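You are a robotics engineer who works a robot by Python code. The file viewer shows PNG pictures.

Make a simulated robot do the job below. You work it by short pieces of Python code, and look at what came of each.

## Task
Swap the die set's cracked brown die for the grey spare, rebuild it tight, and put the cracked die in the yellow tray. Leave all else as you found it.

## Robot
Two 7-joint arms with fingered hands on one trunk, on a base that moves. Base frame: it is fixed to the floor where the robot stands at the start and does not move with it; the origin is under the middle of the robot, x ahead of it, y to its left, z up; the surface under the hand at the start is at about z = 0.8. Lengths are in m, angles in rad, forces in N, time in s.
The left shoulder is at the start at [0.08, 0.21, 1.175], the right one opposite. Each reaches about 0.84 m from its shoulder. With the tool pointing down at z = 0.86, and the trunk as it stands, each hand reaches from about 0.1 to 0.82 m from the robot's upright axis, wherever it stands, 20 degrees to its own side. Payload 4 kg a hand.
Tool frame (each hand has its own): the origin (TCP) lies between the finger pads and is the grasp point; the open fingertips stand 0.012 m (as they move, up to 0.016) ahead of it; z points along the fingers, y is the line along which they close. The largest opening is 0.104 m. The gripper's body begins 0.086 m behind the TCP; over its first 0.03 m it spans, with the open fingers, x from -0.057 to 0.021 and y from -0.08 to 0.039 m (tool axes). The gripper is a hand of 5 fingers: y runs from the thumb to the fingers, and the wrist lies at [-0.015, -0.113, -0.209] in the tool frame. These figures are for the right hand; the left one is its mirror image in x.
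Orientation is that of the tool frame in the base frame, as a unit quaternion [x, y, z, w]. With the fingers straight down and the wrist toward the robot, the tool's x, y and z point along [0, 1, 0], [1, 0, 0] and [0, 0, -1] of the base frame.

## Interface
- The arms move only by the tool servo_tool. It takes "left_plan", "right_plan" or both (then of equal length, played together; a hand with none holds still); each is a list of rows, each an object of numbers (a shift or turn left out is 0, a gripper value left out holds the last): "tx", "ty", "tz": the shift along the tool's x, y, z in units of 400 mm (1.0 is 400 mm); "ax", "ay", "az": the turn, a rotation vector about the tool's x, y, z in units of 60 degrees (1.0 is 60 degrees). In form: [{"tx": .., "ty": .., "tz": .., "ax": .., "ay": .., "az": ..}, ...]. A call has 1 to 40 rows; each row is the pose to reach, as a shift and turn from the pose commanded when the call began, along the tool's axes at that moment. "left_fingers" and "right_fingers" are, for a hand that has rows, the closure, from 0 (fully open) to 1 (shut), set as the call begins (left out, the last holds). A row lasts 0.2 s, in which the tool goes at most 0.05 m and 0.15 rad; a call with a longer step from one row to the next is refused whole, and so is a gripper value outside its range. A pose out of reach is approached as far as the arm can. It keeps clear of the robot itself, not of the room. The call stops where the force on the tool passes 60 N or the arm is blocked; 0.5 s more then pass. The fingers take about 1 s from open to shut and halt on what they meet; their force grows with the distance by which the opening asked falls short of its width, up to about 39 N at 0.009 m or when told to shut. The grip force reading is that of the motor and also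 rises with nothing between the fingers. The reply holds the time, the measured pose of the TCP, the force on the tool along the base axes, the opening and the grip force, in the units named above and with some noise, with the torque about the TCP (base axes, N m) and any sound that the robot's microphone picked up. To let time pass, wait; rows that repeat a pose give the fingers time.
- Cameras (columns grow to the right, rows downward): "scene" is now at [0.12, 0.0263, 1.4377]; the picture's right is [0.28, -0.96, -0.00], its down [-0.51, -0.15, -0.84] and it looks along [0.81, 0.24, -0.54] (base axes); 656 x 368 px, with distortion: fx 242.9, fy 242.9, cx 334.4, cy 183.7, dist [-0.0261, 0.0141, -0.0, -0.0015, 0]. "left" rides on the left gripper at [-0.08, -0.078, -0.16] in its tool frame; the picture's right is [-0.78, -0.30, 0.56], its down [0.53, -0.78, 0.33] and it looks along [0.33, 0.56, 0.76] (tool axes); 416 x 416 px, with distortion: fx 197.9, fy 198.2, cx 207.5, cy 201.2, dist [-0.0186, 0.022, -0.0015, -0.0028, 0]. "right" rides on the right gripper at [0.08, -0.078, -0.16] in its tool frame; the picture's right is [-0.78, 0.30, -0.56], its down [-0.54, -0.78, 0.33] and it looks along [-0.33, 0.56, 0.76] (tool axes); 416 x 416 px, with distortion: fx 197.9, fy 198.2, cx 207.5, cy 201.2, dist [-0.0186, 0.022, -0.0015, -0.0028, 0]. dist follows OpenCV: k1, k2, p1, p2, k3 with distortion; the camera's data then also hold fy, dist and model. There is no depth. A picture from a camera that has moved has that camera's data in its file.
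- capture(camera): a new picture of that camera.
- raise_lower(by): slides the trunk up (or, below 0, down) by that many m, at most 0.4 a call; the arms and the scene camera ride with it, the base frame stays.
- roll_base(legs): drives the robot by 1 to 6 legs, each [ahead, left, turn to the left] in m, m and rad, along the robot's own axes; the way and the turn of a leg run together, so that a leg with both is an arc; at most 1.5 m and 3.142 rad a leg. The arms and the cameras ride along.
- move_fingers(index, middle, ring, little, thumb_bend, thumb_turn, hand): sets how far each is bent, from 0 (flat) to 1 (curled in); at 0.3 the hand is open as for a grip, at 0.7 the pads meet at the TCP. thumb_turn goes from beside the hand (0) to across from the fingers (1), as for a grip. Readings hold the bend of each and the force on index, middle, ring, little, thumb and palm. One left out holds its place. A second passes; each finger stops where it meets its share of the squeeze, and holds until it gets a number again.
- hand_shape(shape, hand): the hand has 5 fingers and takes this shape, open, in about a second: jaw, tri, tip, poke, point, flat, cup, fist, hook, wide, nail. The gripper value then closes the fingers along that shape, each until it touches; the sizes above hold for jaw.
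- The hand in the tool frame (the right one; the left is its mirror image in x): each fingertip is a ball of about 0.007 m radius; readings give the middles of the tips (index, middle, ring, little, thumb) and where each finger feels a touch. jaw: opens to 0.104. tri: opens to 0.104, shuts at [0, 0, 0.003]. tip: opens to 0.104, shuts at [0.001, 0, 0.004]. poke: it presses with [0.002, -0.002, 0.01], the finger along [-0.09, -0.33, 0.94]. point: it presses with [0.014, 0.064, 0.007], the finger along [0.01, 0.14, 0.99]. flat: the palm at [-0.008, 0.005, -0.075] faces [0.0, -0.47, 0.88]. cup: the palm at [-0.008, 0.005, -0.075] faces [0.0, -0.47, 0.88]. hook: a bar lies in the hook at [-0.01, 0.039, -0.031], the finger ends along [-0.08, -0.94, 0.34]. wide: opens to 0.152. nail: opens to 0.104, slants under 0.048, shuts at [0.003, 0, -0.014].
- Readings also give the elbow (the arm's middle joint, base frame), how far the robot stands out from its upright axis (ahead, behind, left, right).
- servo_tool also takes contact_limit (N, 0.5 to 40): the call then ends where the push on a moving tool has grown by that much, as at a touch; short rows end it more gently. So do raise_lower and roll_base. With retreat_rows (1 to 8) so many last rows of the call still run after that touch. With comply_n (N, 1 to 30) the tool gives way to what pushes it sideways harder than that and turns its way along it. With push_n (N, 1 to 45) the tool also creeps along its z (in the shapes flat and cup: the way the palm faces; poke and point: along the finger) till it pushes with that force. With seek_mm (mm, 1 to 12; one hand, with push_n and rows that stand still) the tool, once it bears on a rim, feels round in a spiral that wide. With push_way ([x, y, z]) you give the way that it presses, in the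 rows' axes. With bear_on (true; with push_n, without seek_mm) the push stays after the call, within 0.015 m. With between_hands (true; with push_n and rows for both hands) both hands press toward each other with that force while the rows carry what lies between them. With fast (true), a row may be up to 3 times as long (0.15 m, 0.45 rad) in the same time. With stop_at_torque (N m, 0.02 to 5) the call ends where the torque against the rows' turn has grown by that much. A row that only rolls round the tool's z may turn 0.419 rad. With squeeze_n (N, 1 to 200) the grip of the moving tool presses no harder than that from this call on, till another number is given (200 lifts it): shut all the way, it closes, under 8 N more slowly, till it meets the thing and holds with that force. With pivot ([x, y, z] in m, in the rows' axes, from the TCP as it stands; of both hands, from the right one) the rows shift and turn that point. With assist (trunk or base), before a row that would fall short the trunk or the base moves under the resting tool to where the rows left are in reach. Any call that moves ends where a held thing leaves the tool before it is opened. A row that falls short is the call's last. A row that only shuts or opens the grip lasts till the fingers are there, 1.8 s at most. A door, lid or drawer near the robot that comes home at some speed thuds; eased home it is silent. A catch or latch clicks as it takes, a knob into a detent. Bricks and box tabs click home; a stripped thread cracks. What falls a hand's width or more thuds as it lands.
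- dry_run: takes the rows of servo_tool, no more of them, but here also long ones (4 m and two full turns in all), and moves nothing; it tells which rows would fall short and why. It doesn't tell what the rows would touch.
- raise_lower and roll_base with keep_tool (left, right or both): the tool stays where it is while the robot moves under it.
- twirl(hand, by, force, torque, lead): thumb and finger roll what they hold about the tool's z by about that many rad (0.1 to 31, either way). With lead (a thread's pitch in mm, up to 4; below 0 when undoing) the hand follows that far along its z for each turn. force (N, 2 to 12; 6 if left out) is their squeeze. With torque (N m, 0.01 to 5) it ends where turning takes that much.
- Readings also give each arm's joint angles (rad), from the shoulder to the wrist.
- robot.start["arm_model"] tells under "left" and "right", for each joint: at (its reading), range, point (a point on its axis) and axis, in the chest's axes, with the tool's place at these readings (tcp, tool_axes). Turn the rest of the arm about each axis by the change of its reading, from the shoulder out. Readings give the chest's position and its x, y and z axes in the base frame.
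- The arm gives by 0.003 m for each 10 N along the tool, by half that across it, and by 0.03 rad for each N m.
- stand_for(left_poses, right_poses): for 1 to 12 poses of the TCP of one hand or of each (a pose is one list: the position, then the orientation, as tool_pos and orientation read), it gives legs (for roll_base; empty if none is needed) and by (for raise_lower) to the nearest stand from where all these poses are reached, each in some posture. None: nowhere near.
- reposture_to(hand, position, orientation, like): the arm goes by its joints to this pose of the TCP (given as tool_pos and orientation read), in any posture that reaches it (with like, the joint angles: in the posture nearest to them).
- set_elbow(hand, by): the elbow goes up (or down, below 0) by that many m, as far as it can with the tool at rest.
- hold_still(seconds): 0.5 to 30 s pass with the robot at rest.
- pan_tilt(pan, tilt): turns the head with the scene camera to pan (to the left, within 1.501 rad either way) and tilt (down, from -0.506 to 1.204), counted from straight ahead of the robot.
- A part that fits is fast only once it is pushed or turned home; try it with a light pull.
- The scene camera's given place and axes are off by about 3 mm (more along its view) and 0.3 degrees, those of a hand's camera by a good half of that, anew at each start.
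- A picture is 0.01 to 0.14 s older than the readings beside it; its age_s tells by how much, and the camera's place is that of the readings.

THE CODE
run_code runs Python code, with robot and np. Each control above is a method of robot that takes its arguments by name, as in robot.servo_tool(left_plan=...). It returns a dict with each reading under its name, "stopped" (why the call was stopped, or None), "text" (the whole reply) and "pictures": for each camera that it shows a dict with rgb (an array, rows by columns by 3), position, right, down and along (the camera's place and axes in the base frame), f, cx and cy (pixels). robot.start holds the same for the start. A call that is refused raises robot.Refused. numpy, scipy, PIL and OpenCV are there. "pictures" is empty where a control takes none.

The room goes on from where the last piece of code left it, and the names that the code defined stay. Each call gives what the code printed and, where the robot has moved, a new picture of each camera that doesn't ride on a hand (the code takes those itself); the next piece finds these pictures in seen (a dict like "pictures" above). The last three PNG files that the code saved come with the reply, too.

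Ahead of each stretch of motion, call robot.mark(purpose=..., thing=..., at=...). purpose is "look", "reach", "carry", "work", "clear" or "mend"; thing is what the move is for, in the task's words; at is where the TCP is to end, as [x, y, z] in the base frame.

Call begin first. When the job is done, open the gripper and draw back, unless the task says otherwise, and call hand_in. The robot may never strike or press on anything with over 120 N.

Request:
begin()

```text
The code runs in /workdir/runs/start0.
time_s: 0.0
left_tool_pos: [0.4919, 0.3084, 1.0536]
left_orientation: [0.707, 0.707, -0.001, -0.001]
left_force: [-0.6, 0.1, 0.9]
left_moment: [-0.03, -0.01, -0.02]
left_gripper_width: 0.1037
left_grasp_force: 0.1
left_shape: jaw
left_bend: [0.3, 0.3, 0.3, 0.3, 0.3, 0.97]
left_finger forces: [0.0, 0.0, 0.0, 0.0, 0.0, 0.1]
left_fingertips: [[-0.0057, 0.0571, 0.003], [0.0112, 0.0588, 0.0038], [0.0282, 0.0601, -0.0005], [0.0429, 0.0565, -0.0184], [0.0001, -0.059, 0.0018]]
left_joint angles: [0.721, 0.981, -0.433, 1.857, 0.632, -2.014, 0.154]
left_elbow: [0.2508, 0.3741, 0.9933]
right_tool_pos: [0.576, -0.1521, 1.0721]
right_orientation: [0.707, 0.707, 0.0, 0.0]
right_force: [0.1, 1.2, -0.1]
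right_moment: [-0.01, 0.0, 0.0]
right_gripper_width: 0.1037
right_grasp_force: 0.2
right_shape: jaw
right_bend: [0.3, 0.3, 0.3, 0.3, 0.3, 0.97]
right_finger forces: [0.0, 0.1, 0.0, 0.0, 0.0, 0.0]
right_fingertips: [[0.0063, 0.0576, 0.0031], [-0.011, 0.0587, 0.0033], [-0.028, 0.0586, -0.0003], [-0.0423, 0.0575, -0.0194], [0.0002, -0.0579, 0.0023]]
right_joint angles: [0.047, 1.08, -0.22, 1.566, 0.131, -1.981, 0.215]
right_elbow: [0.3331, -0.2264, 1.0169]
trunk travel left (down, up): [-0.55, 0.29]
robot x, y, heading: [0.001, -0.0026, -0.001]
stands out: [0.653, 0.27, 0.441, 0.278]
chest position: [0.0036, 0.0008, 1.1752]
chest axes: [[1.0, 0.0, -0.0029], [0.0, 1.0, -0.0006], [0.0029, 0.0006, 1.0]]
head pan, tilt: [0.288, 0.562]
at 0 s; pictures: scene
```

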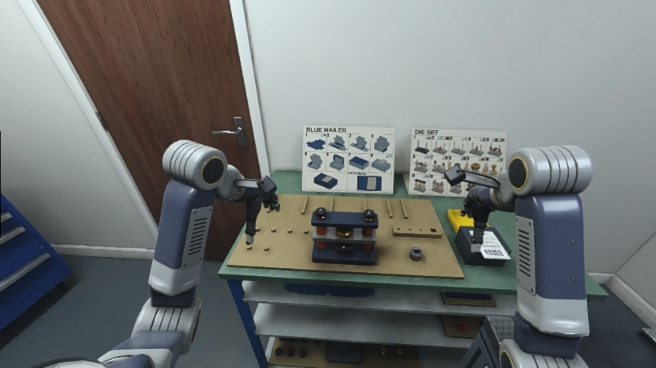

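```python
from PIL import Image
import cv2, json
def save(p,name,scale=1,crop=None):
    im=Image.fromarray(p['rgb'])
    if crop: im=im.crop(crop)
    if scale!=1: im=im.resize((int(im.width*scale),int(im.height*scale)),Image.LANCZOS)
    im.save(name)
print(robot.start.keys())
s=robot.capture(camera='scene'); print(s.keys()); print(s['text'])
p=s['pictures']['scene']; print({k:v for k,v in p.items() if k!='rgb'})
save(p,'a.png',4,(220,110,540,300))
l=robot.capture(camera='left')['pictures']['left']; r=robot.capture(camera='right')['pictures']['right']
save(l,'l.png',2); save(r,'r.png',2)
print(json.dumps(robot.start['arm_model'],default=str))
```

```text
dict_keys(['stopped', 'text', 'time_s', 'left_tool_pos', 'left_orientation', 'left_force', 'left_moment', 'left_gripper_width', 'left_grasp_force', 'left_shape', 'left_bend', 'left_finger forces', 'left_fingertips', 'left_joint angles', 'left_elbow', 'right_tool_pos', 'right_orientation', 'right_force', 'right_moment', 'right_gripper_width', 'right_grasp_force', 'right_shape', 'right_bend', 'right_finger forces', 'right_fingertips', 'right_joint angles', 'right_elbow', 'trunk travel left (down, up)', 'robot x, y, heading', 'stands out', 'chest position', 'chest axes', 'head pan, tilt', 'pictures', 'arm_model'])
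dict_keys(['stopped', 'text', 'taken', 'pictures'])
taken
{'position': array([0.12  , 0.0263, 1.4377]), 'right': array([ 2.844e-01, -9.587e-01, -2.000e-04]), 'down': array([-0.5133, -0.152 , -0.8446]), 'along': array([ 0.8097,  0.2403, -0.5353]), 'f': 242.9, 'cx': 334.4, 'cy': 183.7, 'fy': 242.9, 'dist': array([-0.0261,  0.0141, -0.    , -0.0015,  0.    ]), 'model': 'radial', 'age_s': 0.087}
{"left": {"at": [0.71995, 0.98088, -0.43267, 1.85738, 0.63146, -2.01463, 0.15324], "range": [[-1.8675, 1.8675], [-1.15192, 2.16421], [-2.56563, 2.56563], [0.03491, 2.56563], [-2.86234, 2.86234], [-2.00713, 2.00713], [-3.00197, 3.00197]], "point": [[0.0763, 0.2092, 0.0705], [0.0765, 0.2093, 0.0005], [0.1329, 0.2586, -0.0494], [0.2514, 0.3734, -0.1809], [0.2789, 0.3495, -0.0899], [0.3707, 0.3213, 0.0901], [0.4131, 0.3213, 0.0344]], "axis": [[-0.0029, -0.0006, 1.0], [0.6593, -0.7518, 0.0015], [-0.6264, -0.5483, 0.5541], [0.4242, -0.8361, -0.3477], [-0.4502, 0.1384, -0.8821], [-0.1214, -0.9882, -0.0931], [-0.6056, -0.0006, 0.7958]], "slides": [false, false, false, false, false, false, false], "tcp": [0.4852, 0.3064, -0.1186], "tool_axes": [[0.0, 1.0, 0.0007], [1.0, 0.0, 0.0047], [0.0047, 0.0007, -1.0]]}, "right": {"at": [0.04625, 1.07984, -0.21939, 1.56556, 0.13003, -1.98025, 0.21537], "range": [[-1.8675, 1.8675], [-1.15192, 2.16421], [-2.56563, 2.56563], [0.03491, 2.56563], [-2.86234, 2.86234], [-2.00713, 2.00713], [-3.00197, 3.00197]], "point": [[0.0763, -0.2108, 0.0702], [0.0765, -0.2107, 0.0002], [0.1559, -0.2144, -0.042], [0.3319, -0.2268, -0.1577], [0.3596, -0.2072, -0.0657], [0.4558, -0.1674, 0.1097], [0.4982, -0.1673, 0.054]], "axis": [[0.0029, 0.0006, -1.0], [-0.0463, -0.9989, -0.0008], [0.8823, -0.0405, -0.469], [0.0568, -0.9799, 0.1915], [0.4718, 0.1953, 0.8598], [0.1705, -0.977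, 0.1284], [0.6057, 0.0011, -0.7957]], "slides": [false, false, false, false, false, false, false], "tcp": [0.5703, -0.1521, -0.099], "tool_axes": [[-0.0003, 1.0, 0.0011], [1.0, 0.0003, 0.0048], [0.0048, 0.0011, -1.0]]}}
at 0 s; pictures: a.png, l.png, r.png
```

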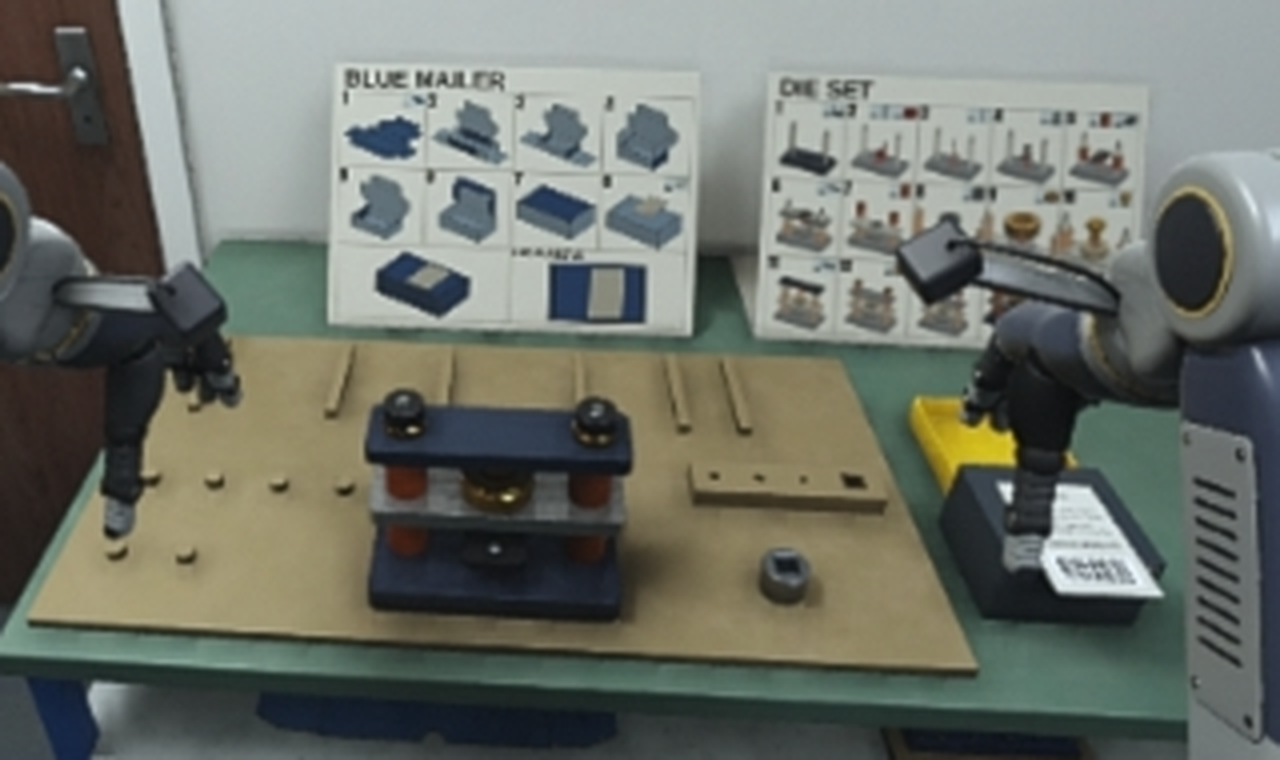

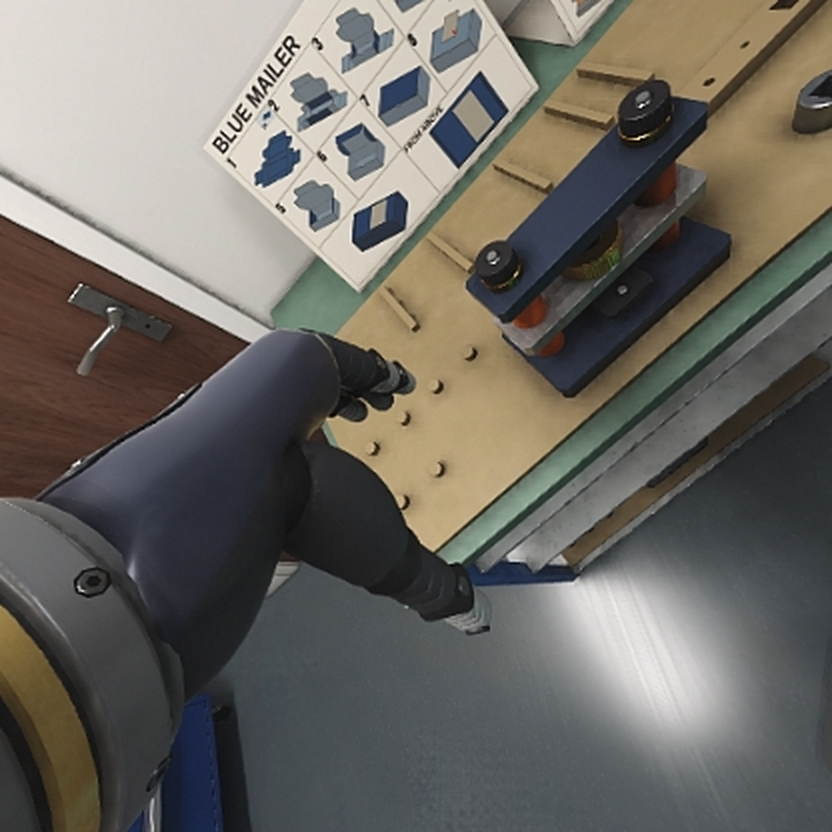

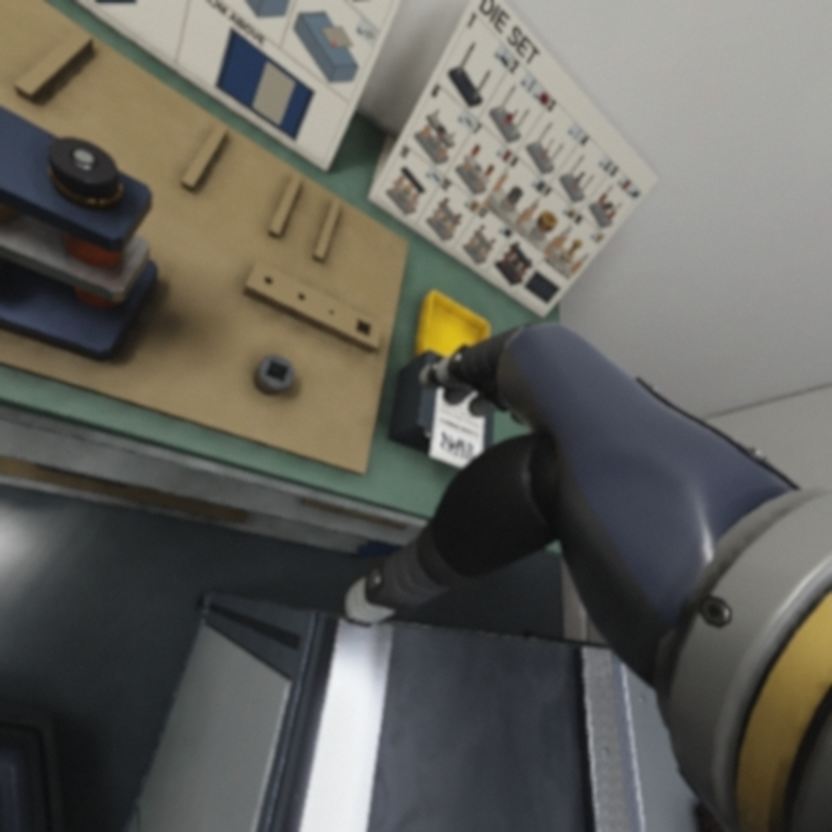

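```python
from scipy.spatial.transform import Rotation as Rot
def cap(c,n=1):
    ps=[robot.capture(camera=c)['pictures'][c] for _ in range(n)]
    p=dict(ps[-1]); p['rgb']=np.mean([q['rgb'].astype(float) for q in ps],0).round().astype(np.uint8)
    for k in ('position','right','down','along'): p[k]=np.mean([q[k] for q in ps],0)
    return p
def KD(p):
    return np.array([[p['f'],0,p['cx']],[0,p.get('fy',p['f']),p['cy']],[0,0,1]]),np.array(p['dist'],float)
def ray(p,u,v):
    K,D=KD(p)
    x,y=cv2.undistortPoints(np.array([[[u,v]]],float),K,D)[0,0]
    d=x*np.array(p['right'])+y*np.array(p['down'])+np.array(p['along'])
    return np.array(p['position']),d/np.linalg.norm(d)
def onz(p,u,v,z):
    o,d=ray(p,u,v); return o+d*(z-o[2])/d[2]
def proj(p,P):
    P=np.atleast_2d(np.array(P,float))-p['position']
    c=np.stack([P@p['right'],P@p['down'],P@p['along']],1)
    K,D=KD(p)
    return cv2.projectPoints(c.reshape(-1,1,3),np.zeros(3),np.zeros(3),K,D)[0].reshape(-1,2)
def tri(obs):
    A=np.zeros((3,3));b=np.zeros(3)
    for p,u,v in obs:
        o,d=ray(p,u,v);M=np.eye(3)-np.outer(d,d);A+=M;b+=M@o
    X=np.linalg.solve(A,b)
    return X,[np.round(proj(p,X)[0]-[u,v],1) for p,u,v in obs]
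np.set_printoptions(precision=4,suppress=True)
S0=cap('scene',8);L0=cap('left',8);R0=cap('right',8)
save(S0,'a.png',8,(400,120,520,205))
save(R0,'r.png',5,(170,0,340,170))
save(S0,'b.png',2)
def sc(u,v): return (220+(u+.5)/4-.5,110+(v+.5)/4-.5)
def h(u,v): return ((u+.5)/2-.5,(v+.5)/2-.5)
print('nutL',tri([(S0,*sc(404,399)),(L0,*h(494,258))]))
print('nutR',tri([(S0,*sc(596,407)),(L0,*h(643,98)),(R0,*h(84,158))]))
print('spare',tri([(S0,*sc(787,563)),(R0,*h(276,371))]))
print('board FR',tri([(S0,*sc(977,668)),(R0,*h(366,471))]))
print('board BR',tri([(S0,*sc(839,360)),(R0,*h(408,240))]))
print('peg',tri([(S0,*sc(345,485)),(L0,*h(470,352))]))
```

```text
nutL (array([0.6406, 0.2228, 0.9969]), [array([-0.1,  0.2]), array([-0.2, -0.5])])
nutR (array([0.6884, 0.0848, 0.9847]), [array([1.5, 0.1]), array([-2.9,  0.4]), array([-3.3,  0.5])])
spare (array([ 0.7249, -0.0768,  0.8287]), [array([0.7, 0.4]), array([-0.7, -0.9])])
board FR (array([ 0.6889, -0.2279,  0.7978]), [array([1.7, 0. ]), array([-1.8, -0.8])])
board BR (array([ 1.2295, -0.1558,  0.7004]), [array([-0.2, -0.3]), array([0. , 0.4])])
peg (array([0.7031, 0.3035, 0.8369]), [array([ 0.4, -0.4]), array([0. , 0.7])])
at 0 s; pictures: a.png, r.png, b.png
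```

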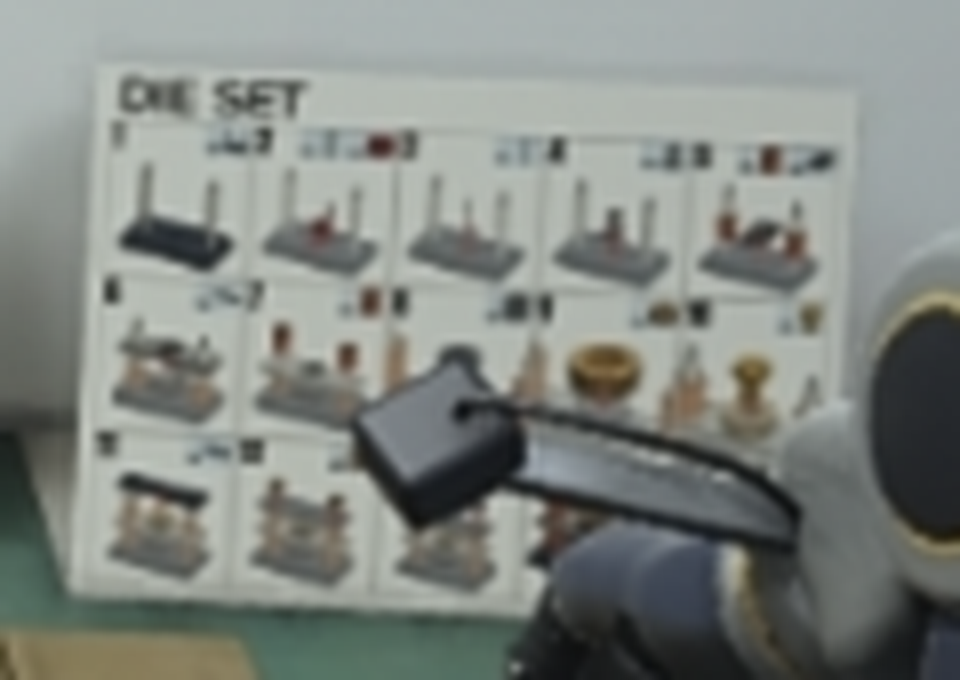

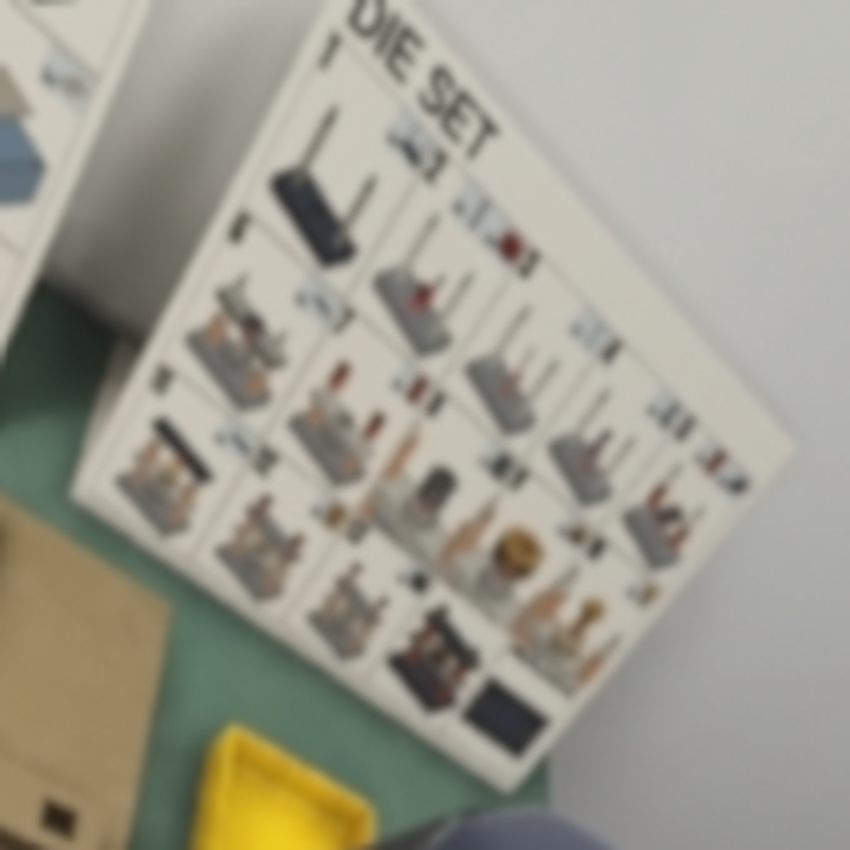

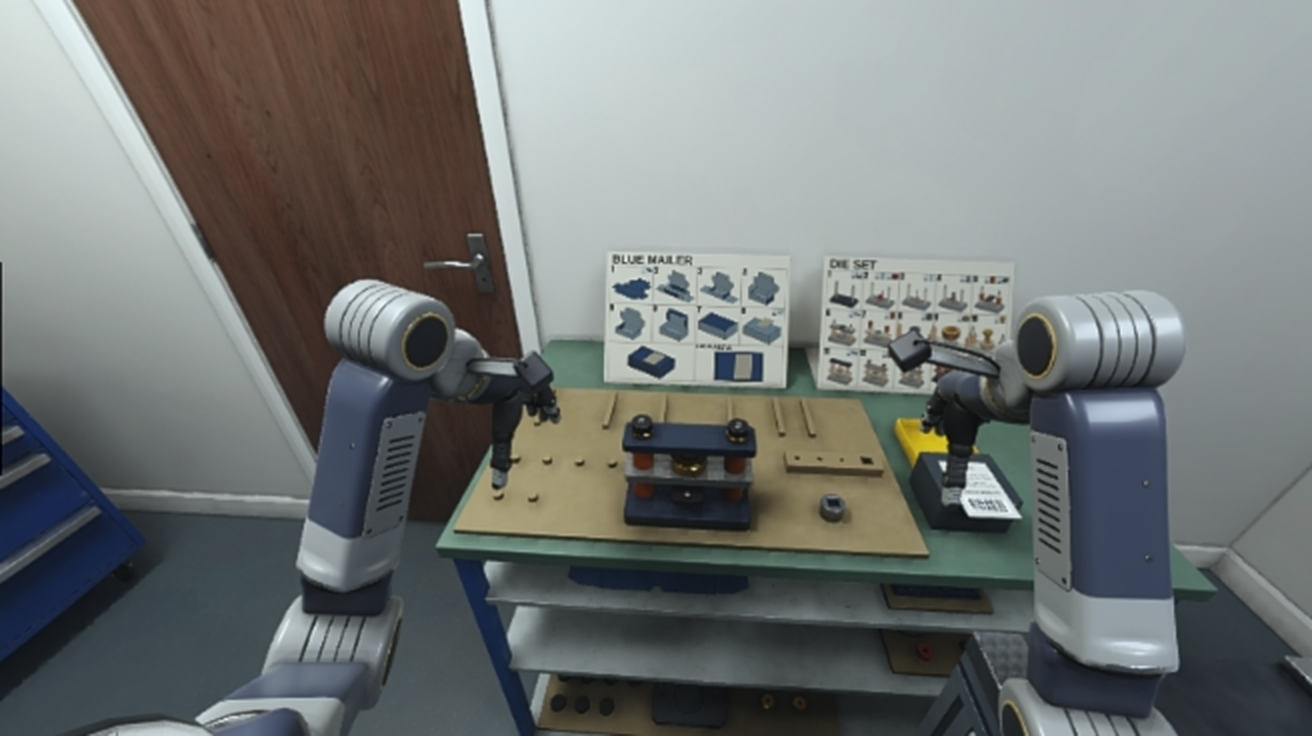

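```python
save(L0,'l.png',6,(220,20,416,210))
save(S0,'a.png',10,(300,195,390,275))
for z in (0.80,0.82):
    print(z)
    for n,(u,v) in dict(FL=(28,622),FR=(977,668),BR=(839,360),tFL=(-2,655),tFR=(1180,700)).items():
        print(n,onz(S0,*sc(u,v),z))
    print('R FR',onz(R0,*h(366,471),z),'R BR',onz(R0,*h(408,240),z))
print('stool',[ (z,onz(R0,*h(205,598),z),onz(S0,*h(972,632),z)) for z in (0.3,0.45,0.6)])
```

```text
0.8
FL [0.5166 0.5057 0.8   ]
FR [ 0.6857 -0.2219  0.8   ]
BR [ 1.0778 -0.132   0.8   ]
tFL [0.4831 0.5079 0.8   ]
tFR [ 0.6979 -0.3645  0.8   ]
R FR [ 0.6885 -0.2322  0.8   ] R BR [ 1.0949 -0.1392  0.8   ]
0.82
FL [0.5042 0.4906 0.82  ]
FR [ 0.668  -0.2141  0.82  ]
BR [ 1.0478 -0.127   0.82  ]
tFL [0.4717 0.4928 0.82  ]
tFR [ 0.6798 -0.3522  0.82  ]
R FR [ 0.6798 -0.2247  0.82  ] R BR [ 1.0675 -0.136   0.82  ]
stool [(0.3, array([ 0.5114, -0.214 ,  0.3   ]), array([ 0.9235, -0.4851,  0.3   ])), (0.45, array([ 0.5096, -0.191 ,  0.45  ]), array([ 0.8176, -0.4177,  0.45  ])), (0.6, array([ 0.5077, -0.1681,  0.6   ]), array([ 0.7116, -0.3503,  0.6   ]))]
at 0 s; pictures: l.png, a.png
```

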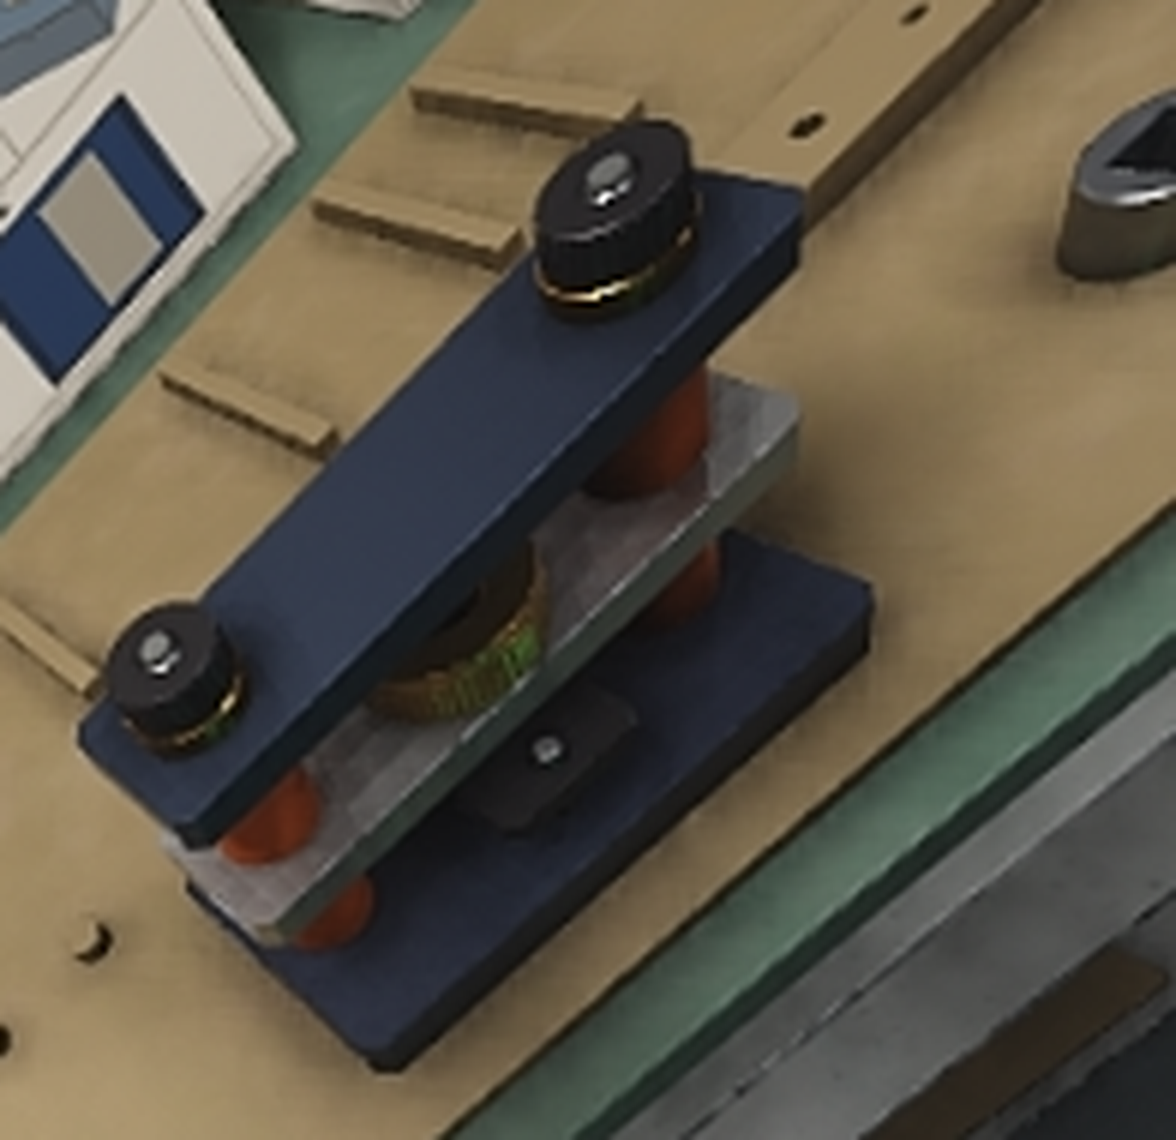

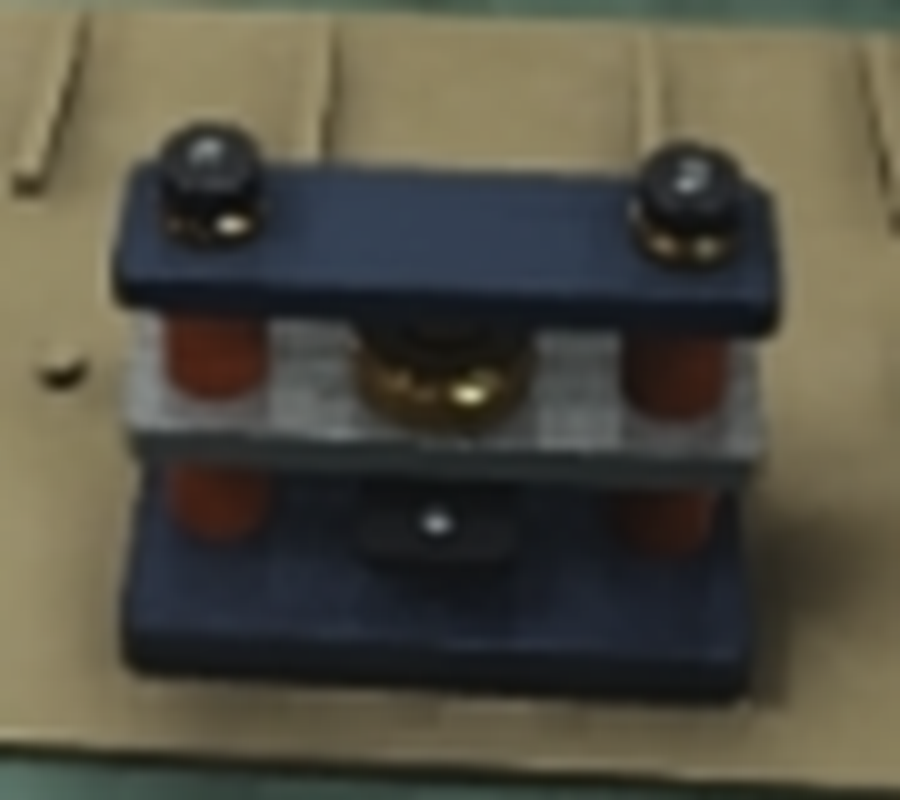

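```python
robot.mark(purpose='look',thing='floor before the bench',at=[0.576,-0.152,1.072])
r=robot.pan_tilt(pan=-0.1,tilt=1.0)
S1=cap('scene',4); save(S1,'a.png',2)
```

```text
at 1 s; pictures: scene, a.png
```

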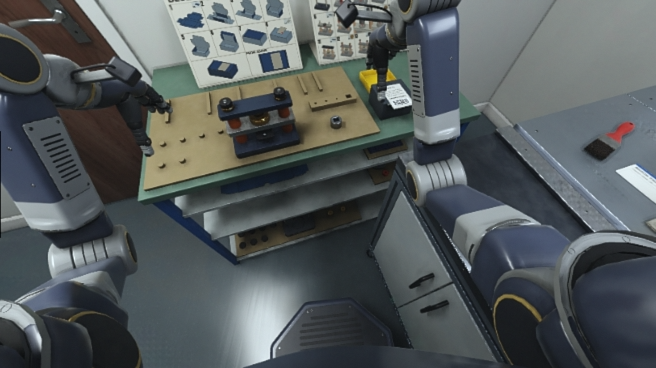

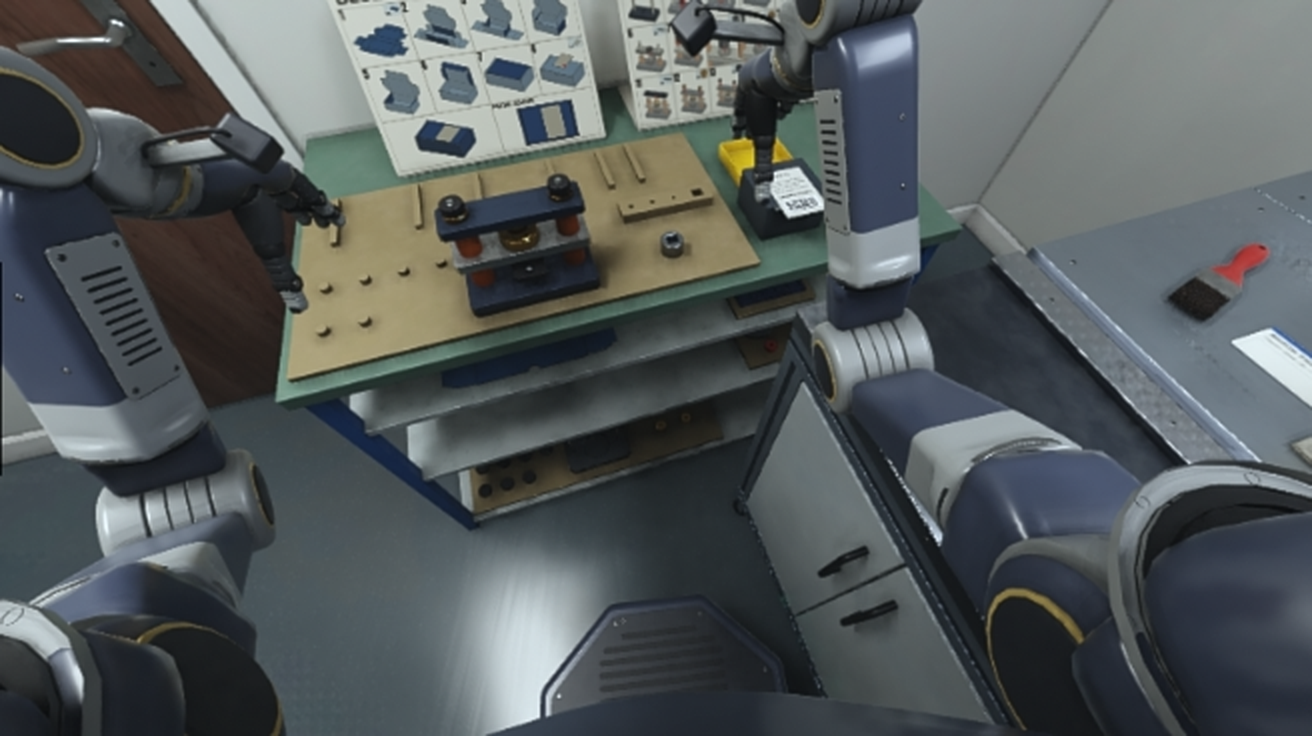

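```python
print('cab top',tri([(S1,*h(797,315)),(S0,*h(972,632)),(R0,*h(322,615))]))
print('cab bottom',tri([(S1,*h(738,508)),(R0,*h(205,600))]), onz(S1,*h(738,510),0.0), onz(S1,*h(822,692),0.05))
print('handles',[onz(S1,*h(868,550),z) for z in (0.4,0.5,0.6)])
TH=0.227
U=np.array([np.cos(TH),np.sin(TH),0]);V=np.array([-np.sin(TH),np.cos(TH),0]);Z=np.array([0,0,1.])
def B(P): P=np.array(P);return np.array([P@U,P@V,P[2]])
def W(u,v,z): return u*U+v*V+z*Z
for n,(u,v) in dict(p1=(323,331),p2=(365,321),p3=(325,287),p4=(365,279),p5=(403,270),p6=(441,262),r1f=(334,243),r1b=(338,202),r2f=(418,226),r2b=(416,186),r3b=(477,175),r4b=(549,163),r5f=(611,185),r5b=(597,152),r6f=(642,179),r6b=(625,146),h1=(631,207),h2=(651,202),h3=(673,198),sq=(697,192),spare=(672,238),tray=(750,155),trayBL=(720,145),trayBR=(775,138)).items():
    print(n,B(onz(S1,*h(u,v),0.82)))
print(S1['position'])
```

```text
cab top (array([ 0.5243, -0.2307,  0.8578]), [array([-1., -1.]), array([-1.2,  1.7]), array([2.6, 0.9])])
cab bottom (array([ 0.5122, -0.2653, -0.065 ]), [array([ 1.2, -0.1]), array([-1.3, -0.6])]) [ 0.4884 -0.246   0.    ] [ 0.033  -0.3595  0.05  ]
handles [array([ 0.2728, -0.4216,  0.4   ]), array([ 0.2559, -0.3801,  0.5   ]), array([ 0.239 , -0.3387,  0.6   ])]
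p1 [0.6805 0.3229 0.82  ]
p2 [0.68   0.2626 0.82  ]
p3 [0.7737 0.3238 0.82  ]
p4 [0.771  0.2627 0.82  ]
p5 [0.7716 0.2033 0.82  ]
p6 [0.7699 0.1425 0.82  ]
r1f [0.8761 0.3135 0.82  ]
r1b [0.9881 0.3102 0.82  ]
r2f [0.8732 0.1741 0.82  ]
r2b [0.9889 0.1717 0.82  ]
r3b [0.9848 0.0588 0.82  ]
r4b [ 0.977  -0.0793  0.82  ]
r5f [ 0.8723 -0.1765  0.82  ]
r5b [ 0.9816 -0.177   0.82  ]
r6f [ 0.8708 -0.237   0.82  ]
r6b [ 0.9832 -0.2355  0.82  ]
h1 [ 0.8001 -0.1945  0.82  ]
h2 [ 0.8017 -0.233   0.82  ]
h3 [ 0.7995 -0.2747  0.82  ]
sq [ 0.8015 -0.3225  0.82  ]
spare [ 0.7002 -0.2386  0.82  ]
tray [ 0.8753 -0.463   0.82  ]
trayBL [ 0.9254 -0.4189  0.82  ]
trayBR [ 0.9125 -0.5358  0.82  ]
[ 0.1034 -0.0061  1.4023]
at 1 s; pictures: none, as the robot has not moved
```

```python
from scipy.optimize import least_squares
AM=robot.start['arm_model']
def fk(hand,q):
    m=AM[hand];R=np.eye(3);t=np.zeros(3);pts=[]
    for i in range(7):
        a=np.array(m['axis'][i]);p=np.array(m['point'][i])
        pts.append(R@p+t)
        Ri=Rot.from_rotvec(a/np.linalg.norm(a)*(q[i]-m['at'][i])).as_matrix()
        t=R@(p-Ri@p)+t;R=R@Ri
    return R@np.array(m['tcp'])+t,R@np.array(m['tool_axes']).T,pts
def Rdown(yaw,pitch=0):
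    # tool down, y along heading yaw; pitch>0 leans the fingers forward
    y=np.array([np.cos(yaw),np.sin(yaw),0]);z=np.array([0,0,-1.]);x=np.cross(y,z)
    return np.stack([x,y,z],1)@Rot.from_rotvec([-pitch,0,0]).as_matrix()
def ik(hand,P,R,q0=None):
    m=AM[hand];lo,hi=np.array(m['range']).T
    q0=np.clip(np.array(m['at'] if q0 is None else q0),lo+.01,hi-.01)
    mid=(lo+hi)/2
    def f(q):
        p,r,_=fk(hand,q)
        return np.r_[(p-P)*100,Rot.from_matrix(r@R.T).as_rotvec()*30,0.3*((q-mid)/(hi-mid))**3]
    s=least_squares(f,q0,bounds=(lo,hi));p,r,pts=fk(hand,s.x)
    return s.x,np.linalg.norm(p-P),np.min(np.minimum(s.x-lo,hi-s.x)),pts[3]
for ub,dz in ((0.22,0.05),(0.22,0.12),(0.26,0.08)):
    print('stand',ub,dz)
    for hand,n,(u,v,z),yaw in [('left','nutL',(.68,.075,.98),0),('left','nutL',(.68,.075,1.04),-.4),('left','plate',(.68,0,1.04),0),('left','ring',(.68,0,.9),0),('left','rails',(.93,.24,.83),0),('left','railsC',(.93,0,.83),0),('left','park',(.68,.2,.82),0),('right','nutR',(.68,-.075,1.04),0.4),('right','die',(.68,0,.9),0),('right','spare',(.70,-.24,.82),0),('right','rack',(.8,-.32,.86),0),('right','tray',(.87,-.46,.83),-.4)]:
        q,e,mg,el=ik(hand,np.array([u-ub,v,z-1.175-dz]),Rdown(yaw))
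        print(hand,n,round(e,4),round(mg,2),q.round(2),(el+[ub,0,1.175+dz]).round(2))
```

```text
stand 0.22 0.05
left nutL 0.0 0.56 [ 0.58  1.45 -1.64  1.97  0.8  -1.45  1.45] [0.54 0.39 1.19]
left nutL 0.0 0.59 [ 0.71  1.47 -1.41  1.98  1.06 -1.33  0.87] [0.51 0.42 1.19]
left plate 0.0 0.44 [ 0.3   1.64 -1.54  1.83  1.   -1.56  1.54] [0.58 0.32 1.25]
left ring 0.0 0.5 [-0.99  0.39  0.45  1.76 -0.47 -1.51  0.4 ] [0.34 0.12 0.94]
left rails 0.0 0.63 [ 0.32  0.97 -0.74  0.66  0.51 -0.86  0.14] [0.52 0.3  1.04]
left railsC 0.0001 0.29 [-0.43  1.09  0.42  0.33 -0.62 -0.79  0.41] [0.53 0.09 1.07]
left park 0.0 0.73 [ 0.24  0.02 -0.23  1.83  0.02 -1.21 -0.02] [0.28 0.21 0.93]
right nutR 0.0 0.59 [ 0.71  1.47 -1.41  1.98  1.06 -1.33  0.87] [ 0.51 -0.42  1.19]
right die 0.0 0.5 [-0.99  0.39  0.45  1.75 -0.47 -1.51  0.4 ] [ 0.34 -0.12  0.94]
right spare 0.0 0.79 [ 0.47  0.11 -0.34  1.75  0.11 -1.22 -0.12] [ 0.31 -0.22  0.92]
right rack 0.0 0.84 [ 0.86  0.66 -0.88  1.38  0.49 -1.16  0.03] [ 0.4  -0.35  0.98]
right tray 0.0 0.71 [ 0.17  0.94  0.78  0.74 -0.4  -0.9  -0.34] [ 0.53 -0.24  1.04]
stand 0.22 0.12
left nutL 0.0 0.47 [-0.93  0.31  0.6   1.91 -0.35 -1.53  0.19] [0.33 0.14 1.01]
left nutL 0.0 0.6 [ 0.74  1.27 -1.56  1.97  0.82 -1.25  0.86] [0.49 0.42 1.21]
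left plate 0.0 0.51 [ 0.29  1.46 -1.67  1.82  0.8  -1.5   1.58] [0.58 0.32 1.27]
left ring 0.0 0.67 [-0.76  0.24  0.16  1.64 -0.39 -1.33  0.58] [0.33 0.17 1.  ]
left rails 0.0001 0.35 [ 0.18  0.94 -0.44  0.38  0.38 -0.65 -0.02] [0.52 0.26 1.1 ]
left railsC 0.0099 0.0 [-0.35  1.12 -0.45  0.03  0.03 -0.56  0.65] [0.55 0.13 1.15]
left park 0.0 0.92 [-0.08 -0.03  0.1   1.64  0.02 -0.97 -0.02] [0.27 0.21 1.  ]
right nutR 0.0 0.6 [ 0.74  1.27 -1.56  1.97  0.82 -1.26  0.86] [ 0.5  -0.42  1.21]
right die 0.0 0.67 [-0.76  0.25  0.16  1.63 -0.39 -1.33  0.58] [ 0.33 -0.17  1.  ]
right spare 0.0 0.99 [ 0.32  0.05 -0.18  1.57  0.11 -0.98 -0.17] [ 0.29 -0.21  0.99]
right rack 0.0 0.99 [ 0.66  0.5  -0.55  1.23  0.35 -1.02 -0.17] [ 0.39 -0.3   1.02]
right tray 0.0 0.45 [ 0.31  0.89  0.5   0.49 -0.26 -0.69 -0.22] [ 0.51 -0.27  1.09]
stand 0.26 0.08
left nutL 0.0 0.31 [-1.12  0.35  0.73  2.09 -0.44 -1.69  0.14] [0.36 0.12 0.97]
left nutL 0.0 0.44 [ 0.76  1.43 -1.52  2.13  0.94 -1.32  1.  ] [0.54 0.43 1.21]
left plate 0.0 0.43 [ 0.28  1.62 -1.63  1.96  0.95 -1.58  1.7 ] [0.62 0.31 1.27]
left ring 0.0 0.5 [-0.84  0.2   0.16  1.83 -0.42 -1.5   0.59] [0.36 0.18 0.96]
left rails 0.0 0.83 [ 0.42  0.81 -0.78  0.86  0.42 -0.88  0.18] [0.52 0.31 1.04]
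left railsC 0.0 0.57 [-0.57  0.92  0.61  0.6  -0.67 -0.82  0.33] [0.52 0.08 1.06]
left park 0.0 0.69 [-0.07 -0.15  0.08  1.88  0.02 -1.09 -0.01] [0.27 0.21 0.96]
right nutR 0.0 0.44 [ 0.75  1.43 -1.52  2.13  0.94 -1.32  1.  ] [ 0.54 -0.43  1.21]
right die 0.0 0.5 [-0.84  0.21  0.16  1.82 -0.42 -1.51  0.59] [ 0.36 -0.18  0.96]
right spare 0.0 0.76 [-0.32 -0.07  0.47  1.81  0.13 -1.11 -0.16] [ 0.3  -0.21  0.96]
right rack 0.0 0.81 [ 0.74  0.4  -0.54  1.48  0.33 -1.2  -0.19] [ 0.41 -0.29  0.97]
right tray 0.0 0.86 [ 0.14  0.79  0.78  0.9  -0.29 -0.92 -0.4 ] [ 0.54 -0.22  1.03]
at 1 s; pictures: none, as the robot has not moved
```

```python
robot.mark(purpose='reach',thing='die set',at=[0.63,0.47,1.15])
r=robot.raise_lower(by=0.10); print(r['stopped'])
r=robot.roll_base(legs=[[0,0,0.228],[0.23,0.005,0]]); print(r['stopped'])
r=robot.pan_tilt(pan=-0.05,tilt=0.85)
print(r['text'])
S2=cap('scene',8);L2=cap('left',6);R2=cap('right',6)
save(S2,'a.png',2);save(L2,'l.png',2);save(R2,'r.png',2)
```

```text
None
None
time_s: 7.4
left_tool_pos: [0.6312, 0.462, 1.1527]
left_orientation: [0.625, 0.78, -0.002, 0.0]
left_force: [-0.3, 0.2, -0.2]
left_moment: [-0.04, -0.01, 0.01]
left_gripper_width: 0.1037
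left_grasp_force: 0.0
left_shape: jaw
left_bend: [0.3, 0.3, 0.3, 0.3, 0.3, 0.97]
left_finger forces: [0.1, 0.1, 0.0, 0.0, 0.0, 0.1]
left_fingertips: [[-0.0057, 0.0571, 0.003], [0.0112, 0.0588, 0.0038], [0.0282, 0.0601, -0.0005], [0.0429, 0.0565, -0.0184], [0.0001, -0.059, 0.0018]]
left_joint angles: [0.719, 0.981, -0.433, 1.857, 0.632, -2.016, 0.154]
left_elbow: [0.3853, 0.476, 1.0917]
right_tool_pos: [0.8149, 0.0327, 1.173]
right_orientation: [0.625, 0.781, -0.001, 0.0]
right_force: [0.0, 0.1, 0.4]
right_moment: [-0.02, 0.02, 0.02]
right_gripper_width: 0.1037
right_grasp_force: 0.1
right_shape: jaw
right_bend: [0.3, 0.3, 0.3, 0.3, 0.3, 0.97]
right_finger forces: [0.0, 0.1, 0.0, 0.0, 0.0, 0.0]
right_fingertips: [[0.0063, 0.0576, 0.0031], [-0.011, 0.0587, 0.0033], [-0.028, 0.0586, -0.0003], [-0.0423, 0.0575, -0.0194], [0.0002, -0.0579, 0.0023]]
right_joint angles: [0.045, 1.082, -0.22, 1.566, 0.129, -1.983, 0.215]
right_elbow: [0.596, -0.0937, 1.1177]
trunk travel left (down, up): [-0.649, 0.191]
robot x, y, heading: [0.2233, 0.0541, 0.221]
stands out: [0.653, 0.27, 0.441, 0.278]
chest position: [0.2222, 0.0545, 1.2748]
chest axes: [[0.9758, 0.2185, -0.0029], [-0.2185, 0.9758, -0.0006], [0.0027, 0.0012, 1.0]]
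head pan, tilt: [-0.051, 0.852]
at 7 s; pictures: scene, a.png, l.png, r.png
```

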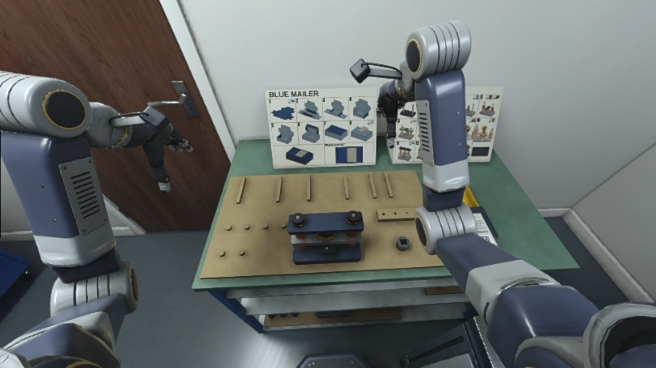

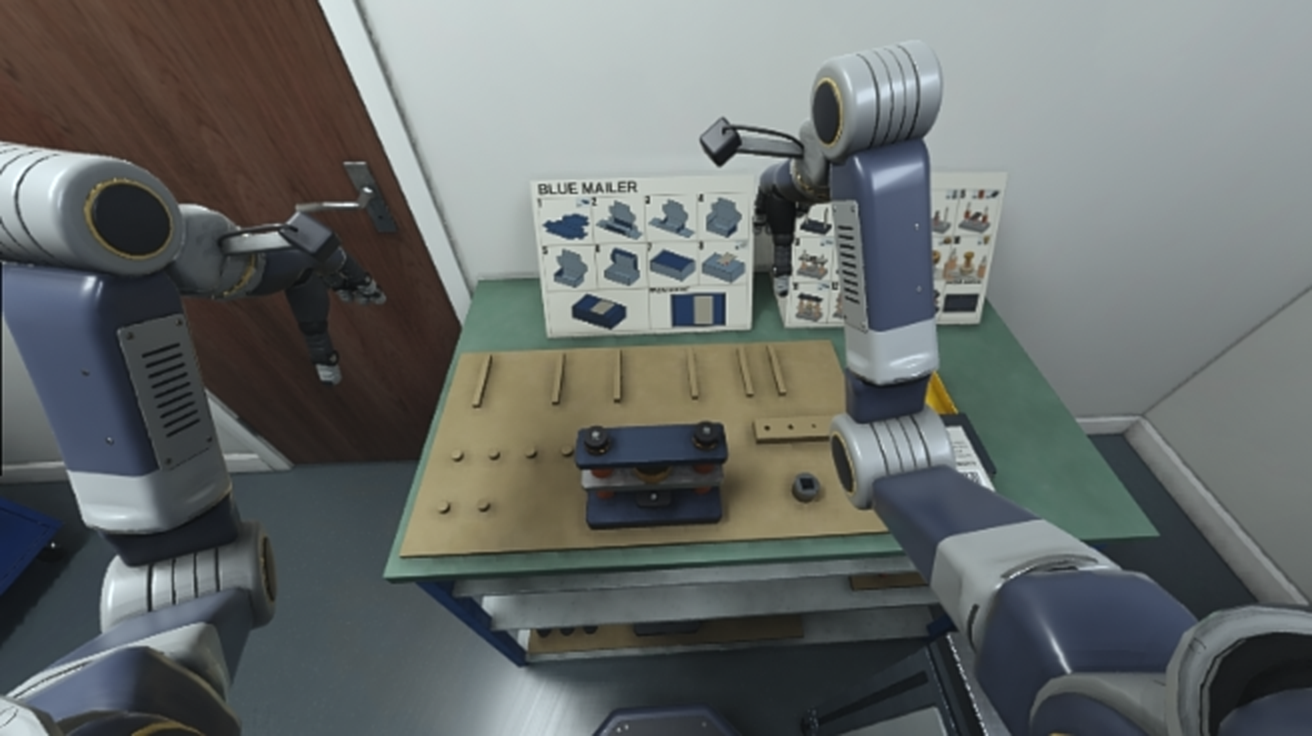

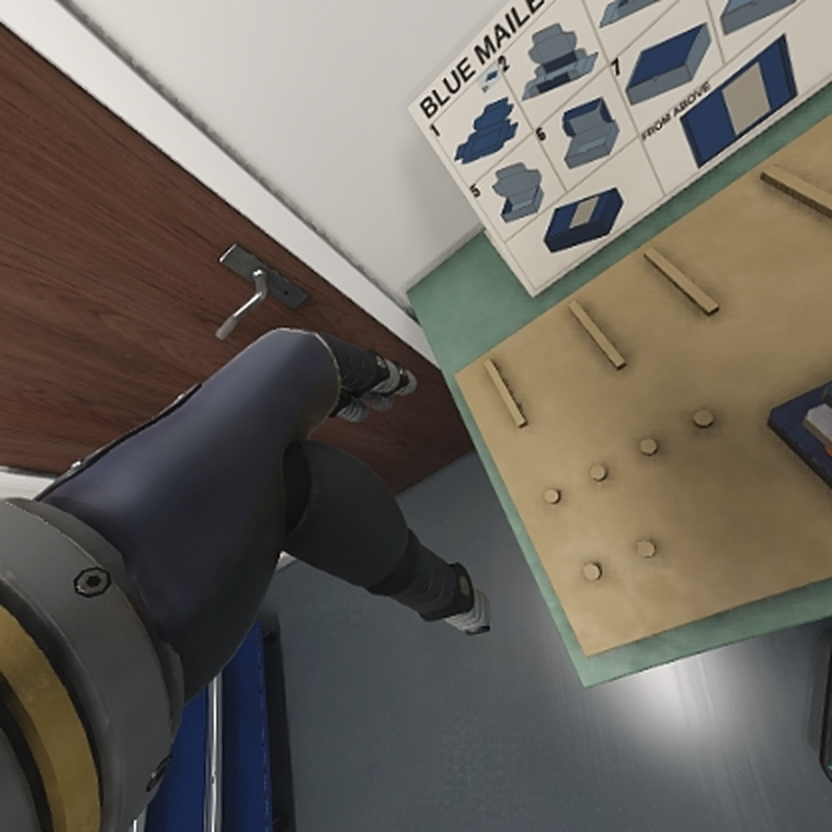

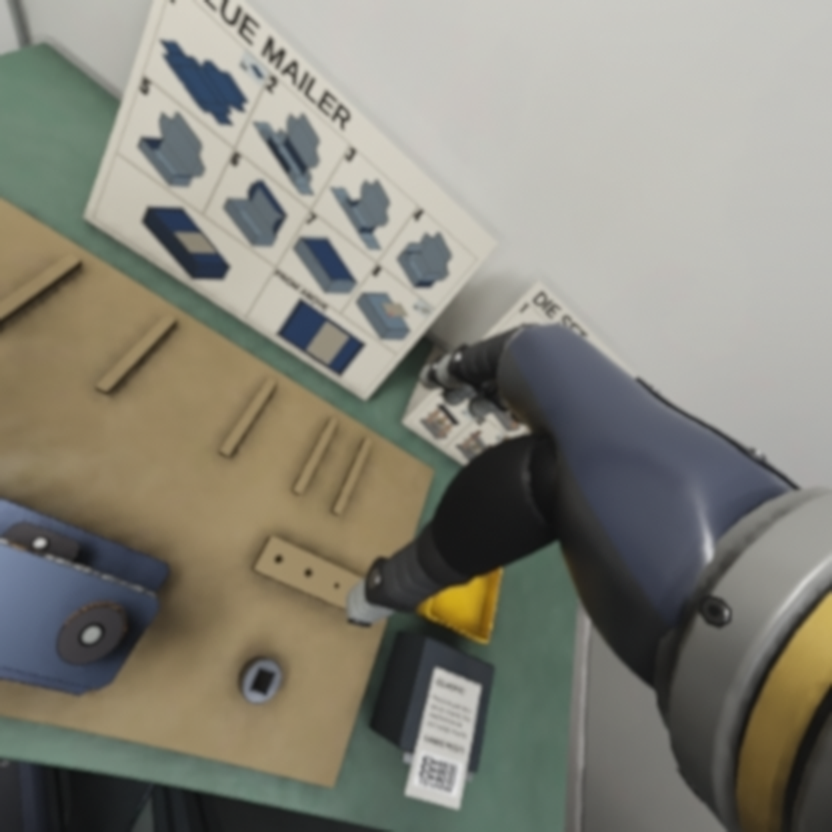

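```python
from PIL import ImageDraw
def zoom(p,name,box,s,pts=None,gamma=1.0,step=10,curves=None):
    x0,y0,x1,y1=box
    a=(255*(p['rgb']/255.)**gamma).astype(np.uint8)
    im=Image.fromarray(a).crop(box).resize(((x1-x0)*s,(y1-y0)*s),Image.BICUBIC)
    d=ImageDraw.Draw(im)
    f=lambda u,v:((u-x0+.5)*s,(v-y0+.5)*s)
    for x in range(-(-x0//step)*step,x1,step):
        X=f(x,0)[0];d.line([X,0,X,8],fill=(255,255,0));d.text((X+2,8),str(x),fill=(255,255,0))
    for y in range(-(-y0//step)*step,y1,step):
        Y=f(0,y)[1];d.line([0,Y,8,Y],fill=(255,255,0));d.text((10,Y-5),str(y),fill=(255,255,0))
    if pts is not None:
        for u,v in proj(p,pts):
            X,Y=f(u,v);d.ellipse([X-2,Y-2,X+2,Y+2],fill=(0,255,0))
    for c in (curves or []):
        for u,v in proj(p,c):
            X,Y=f(u,v);d.ellipse([X-1,Y-1,X+1,Y+1],fill=(0,255,255))
    im.save(name)
    return lambda X,Y:(X/s+x0-.5,Y/s+y0-.5)
def circ(c,r,n=48):
    a=np.linspace(0,2*np.pi,n,endpoint=False);return np.array(c)+np.stack([r*np.cos(a),r*np.sin(a),0*a],1)
za=zoom(S2,'a.png',(280,200,380,275),11,gamma=.7)
zr=zoom(R2,'r.png',(0,240,160,370),7,gamma=.7)
```

```text
at 7 s; pictures: a.png, r.png
```

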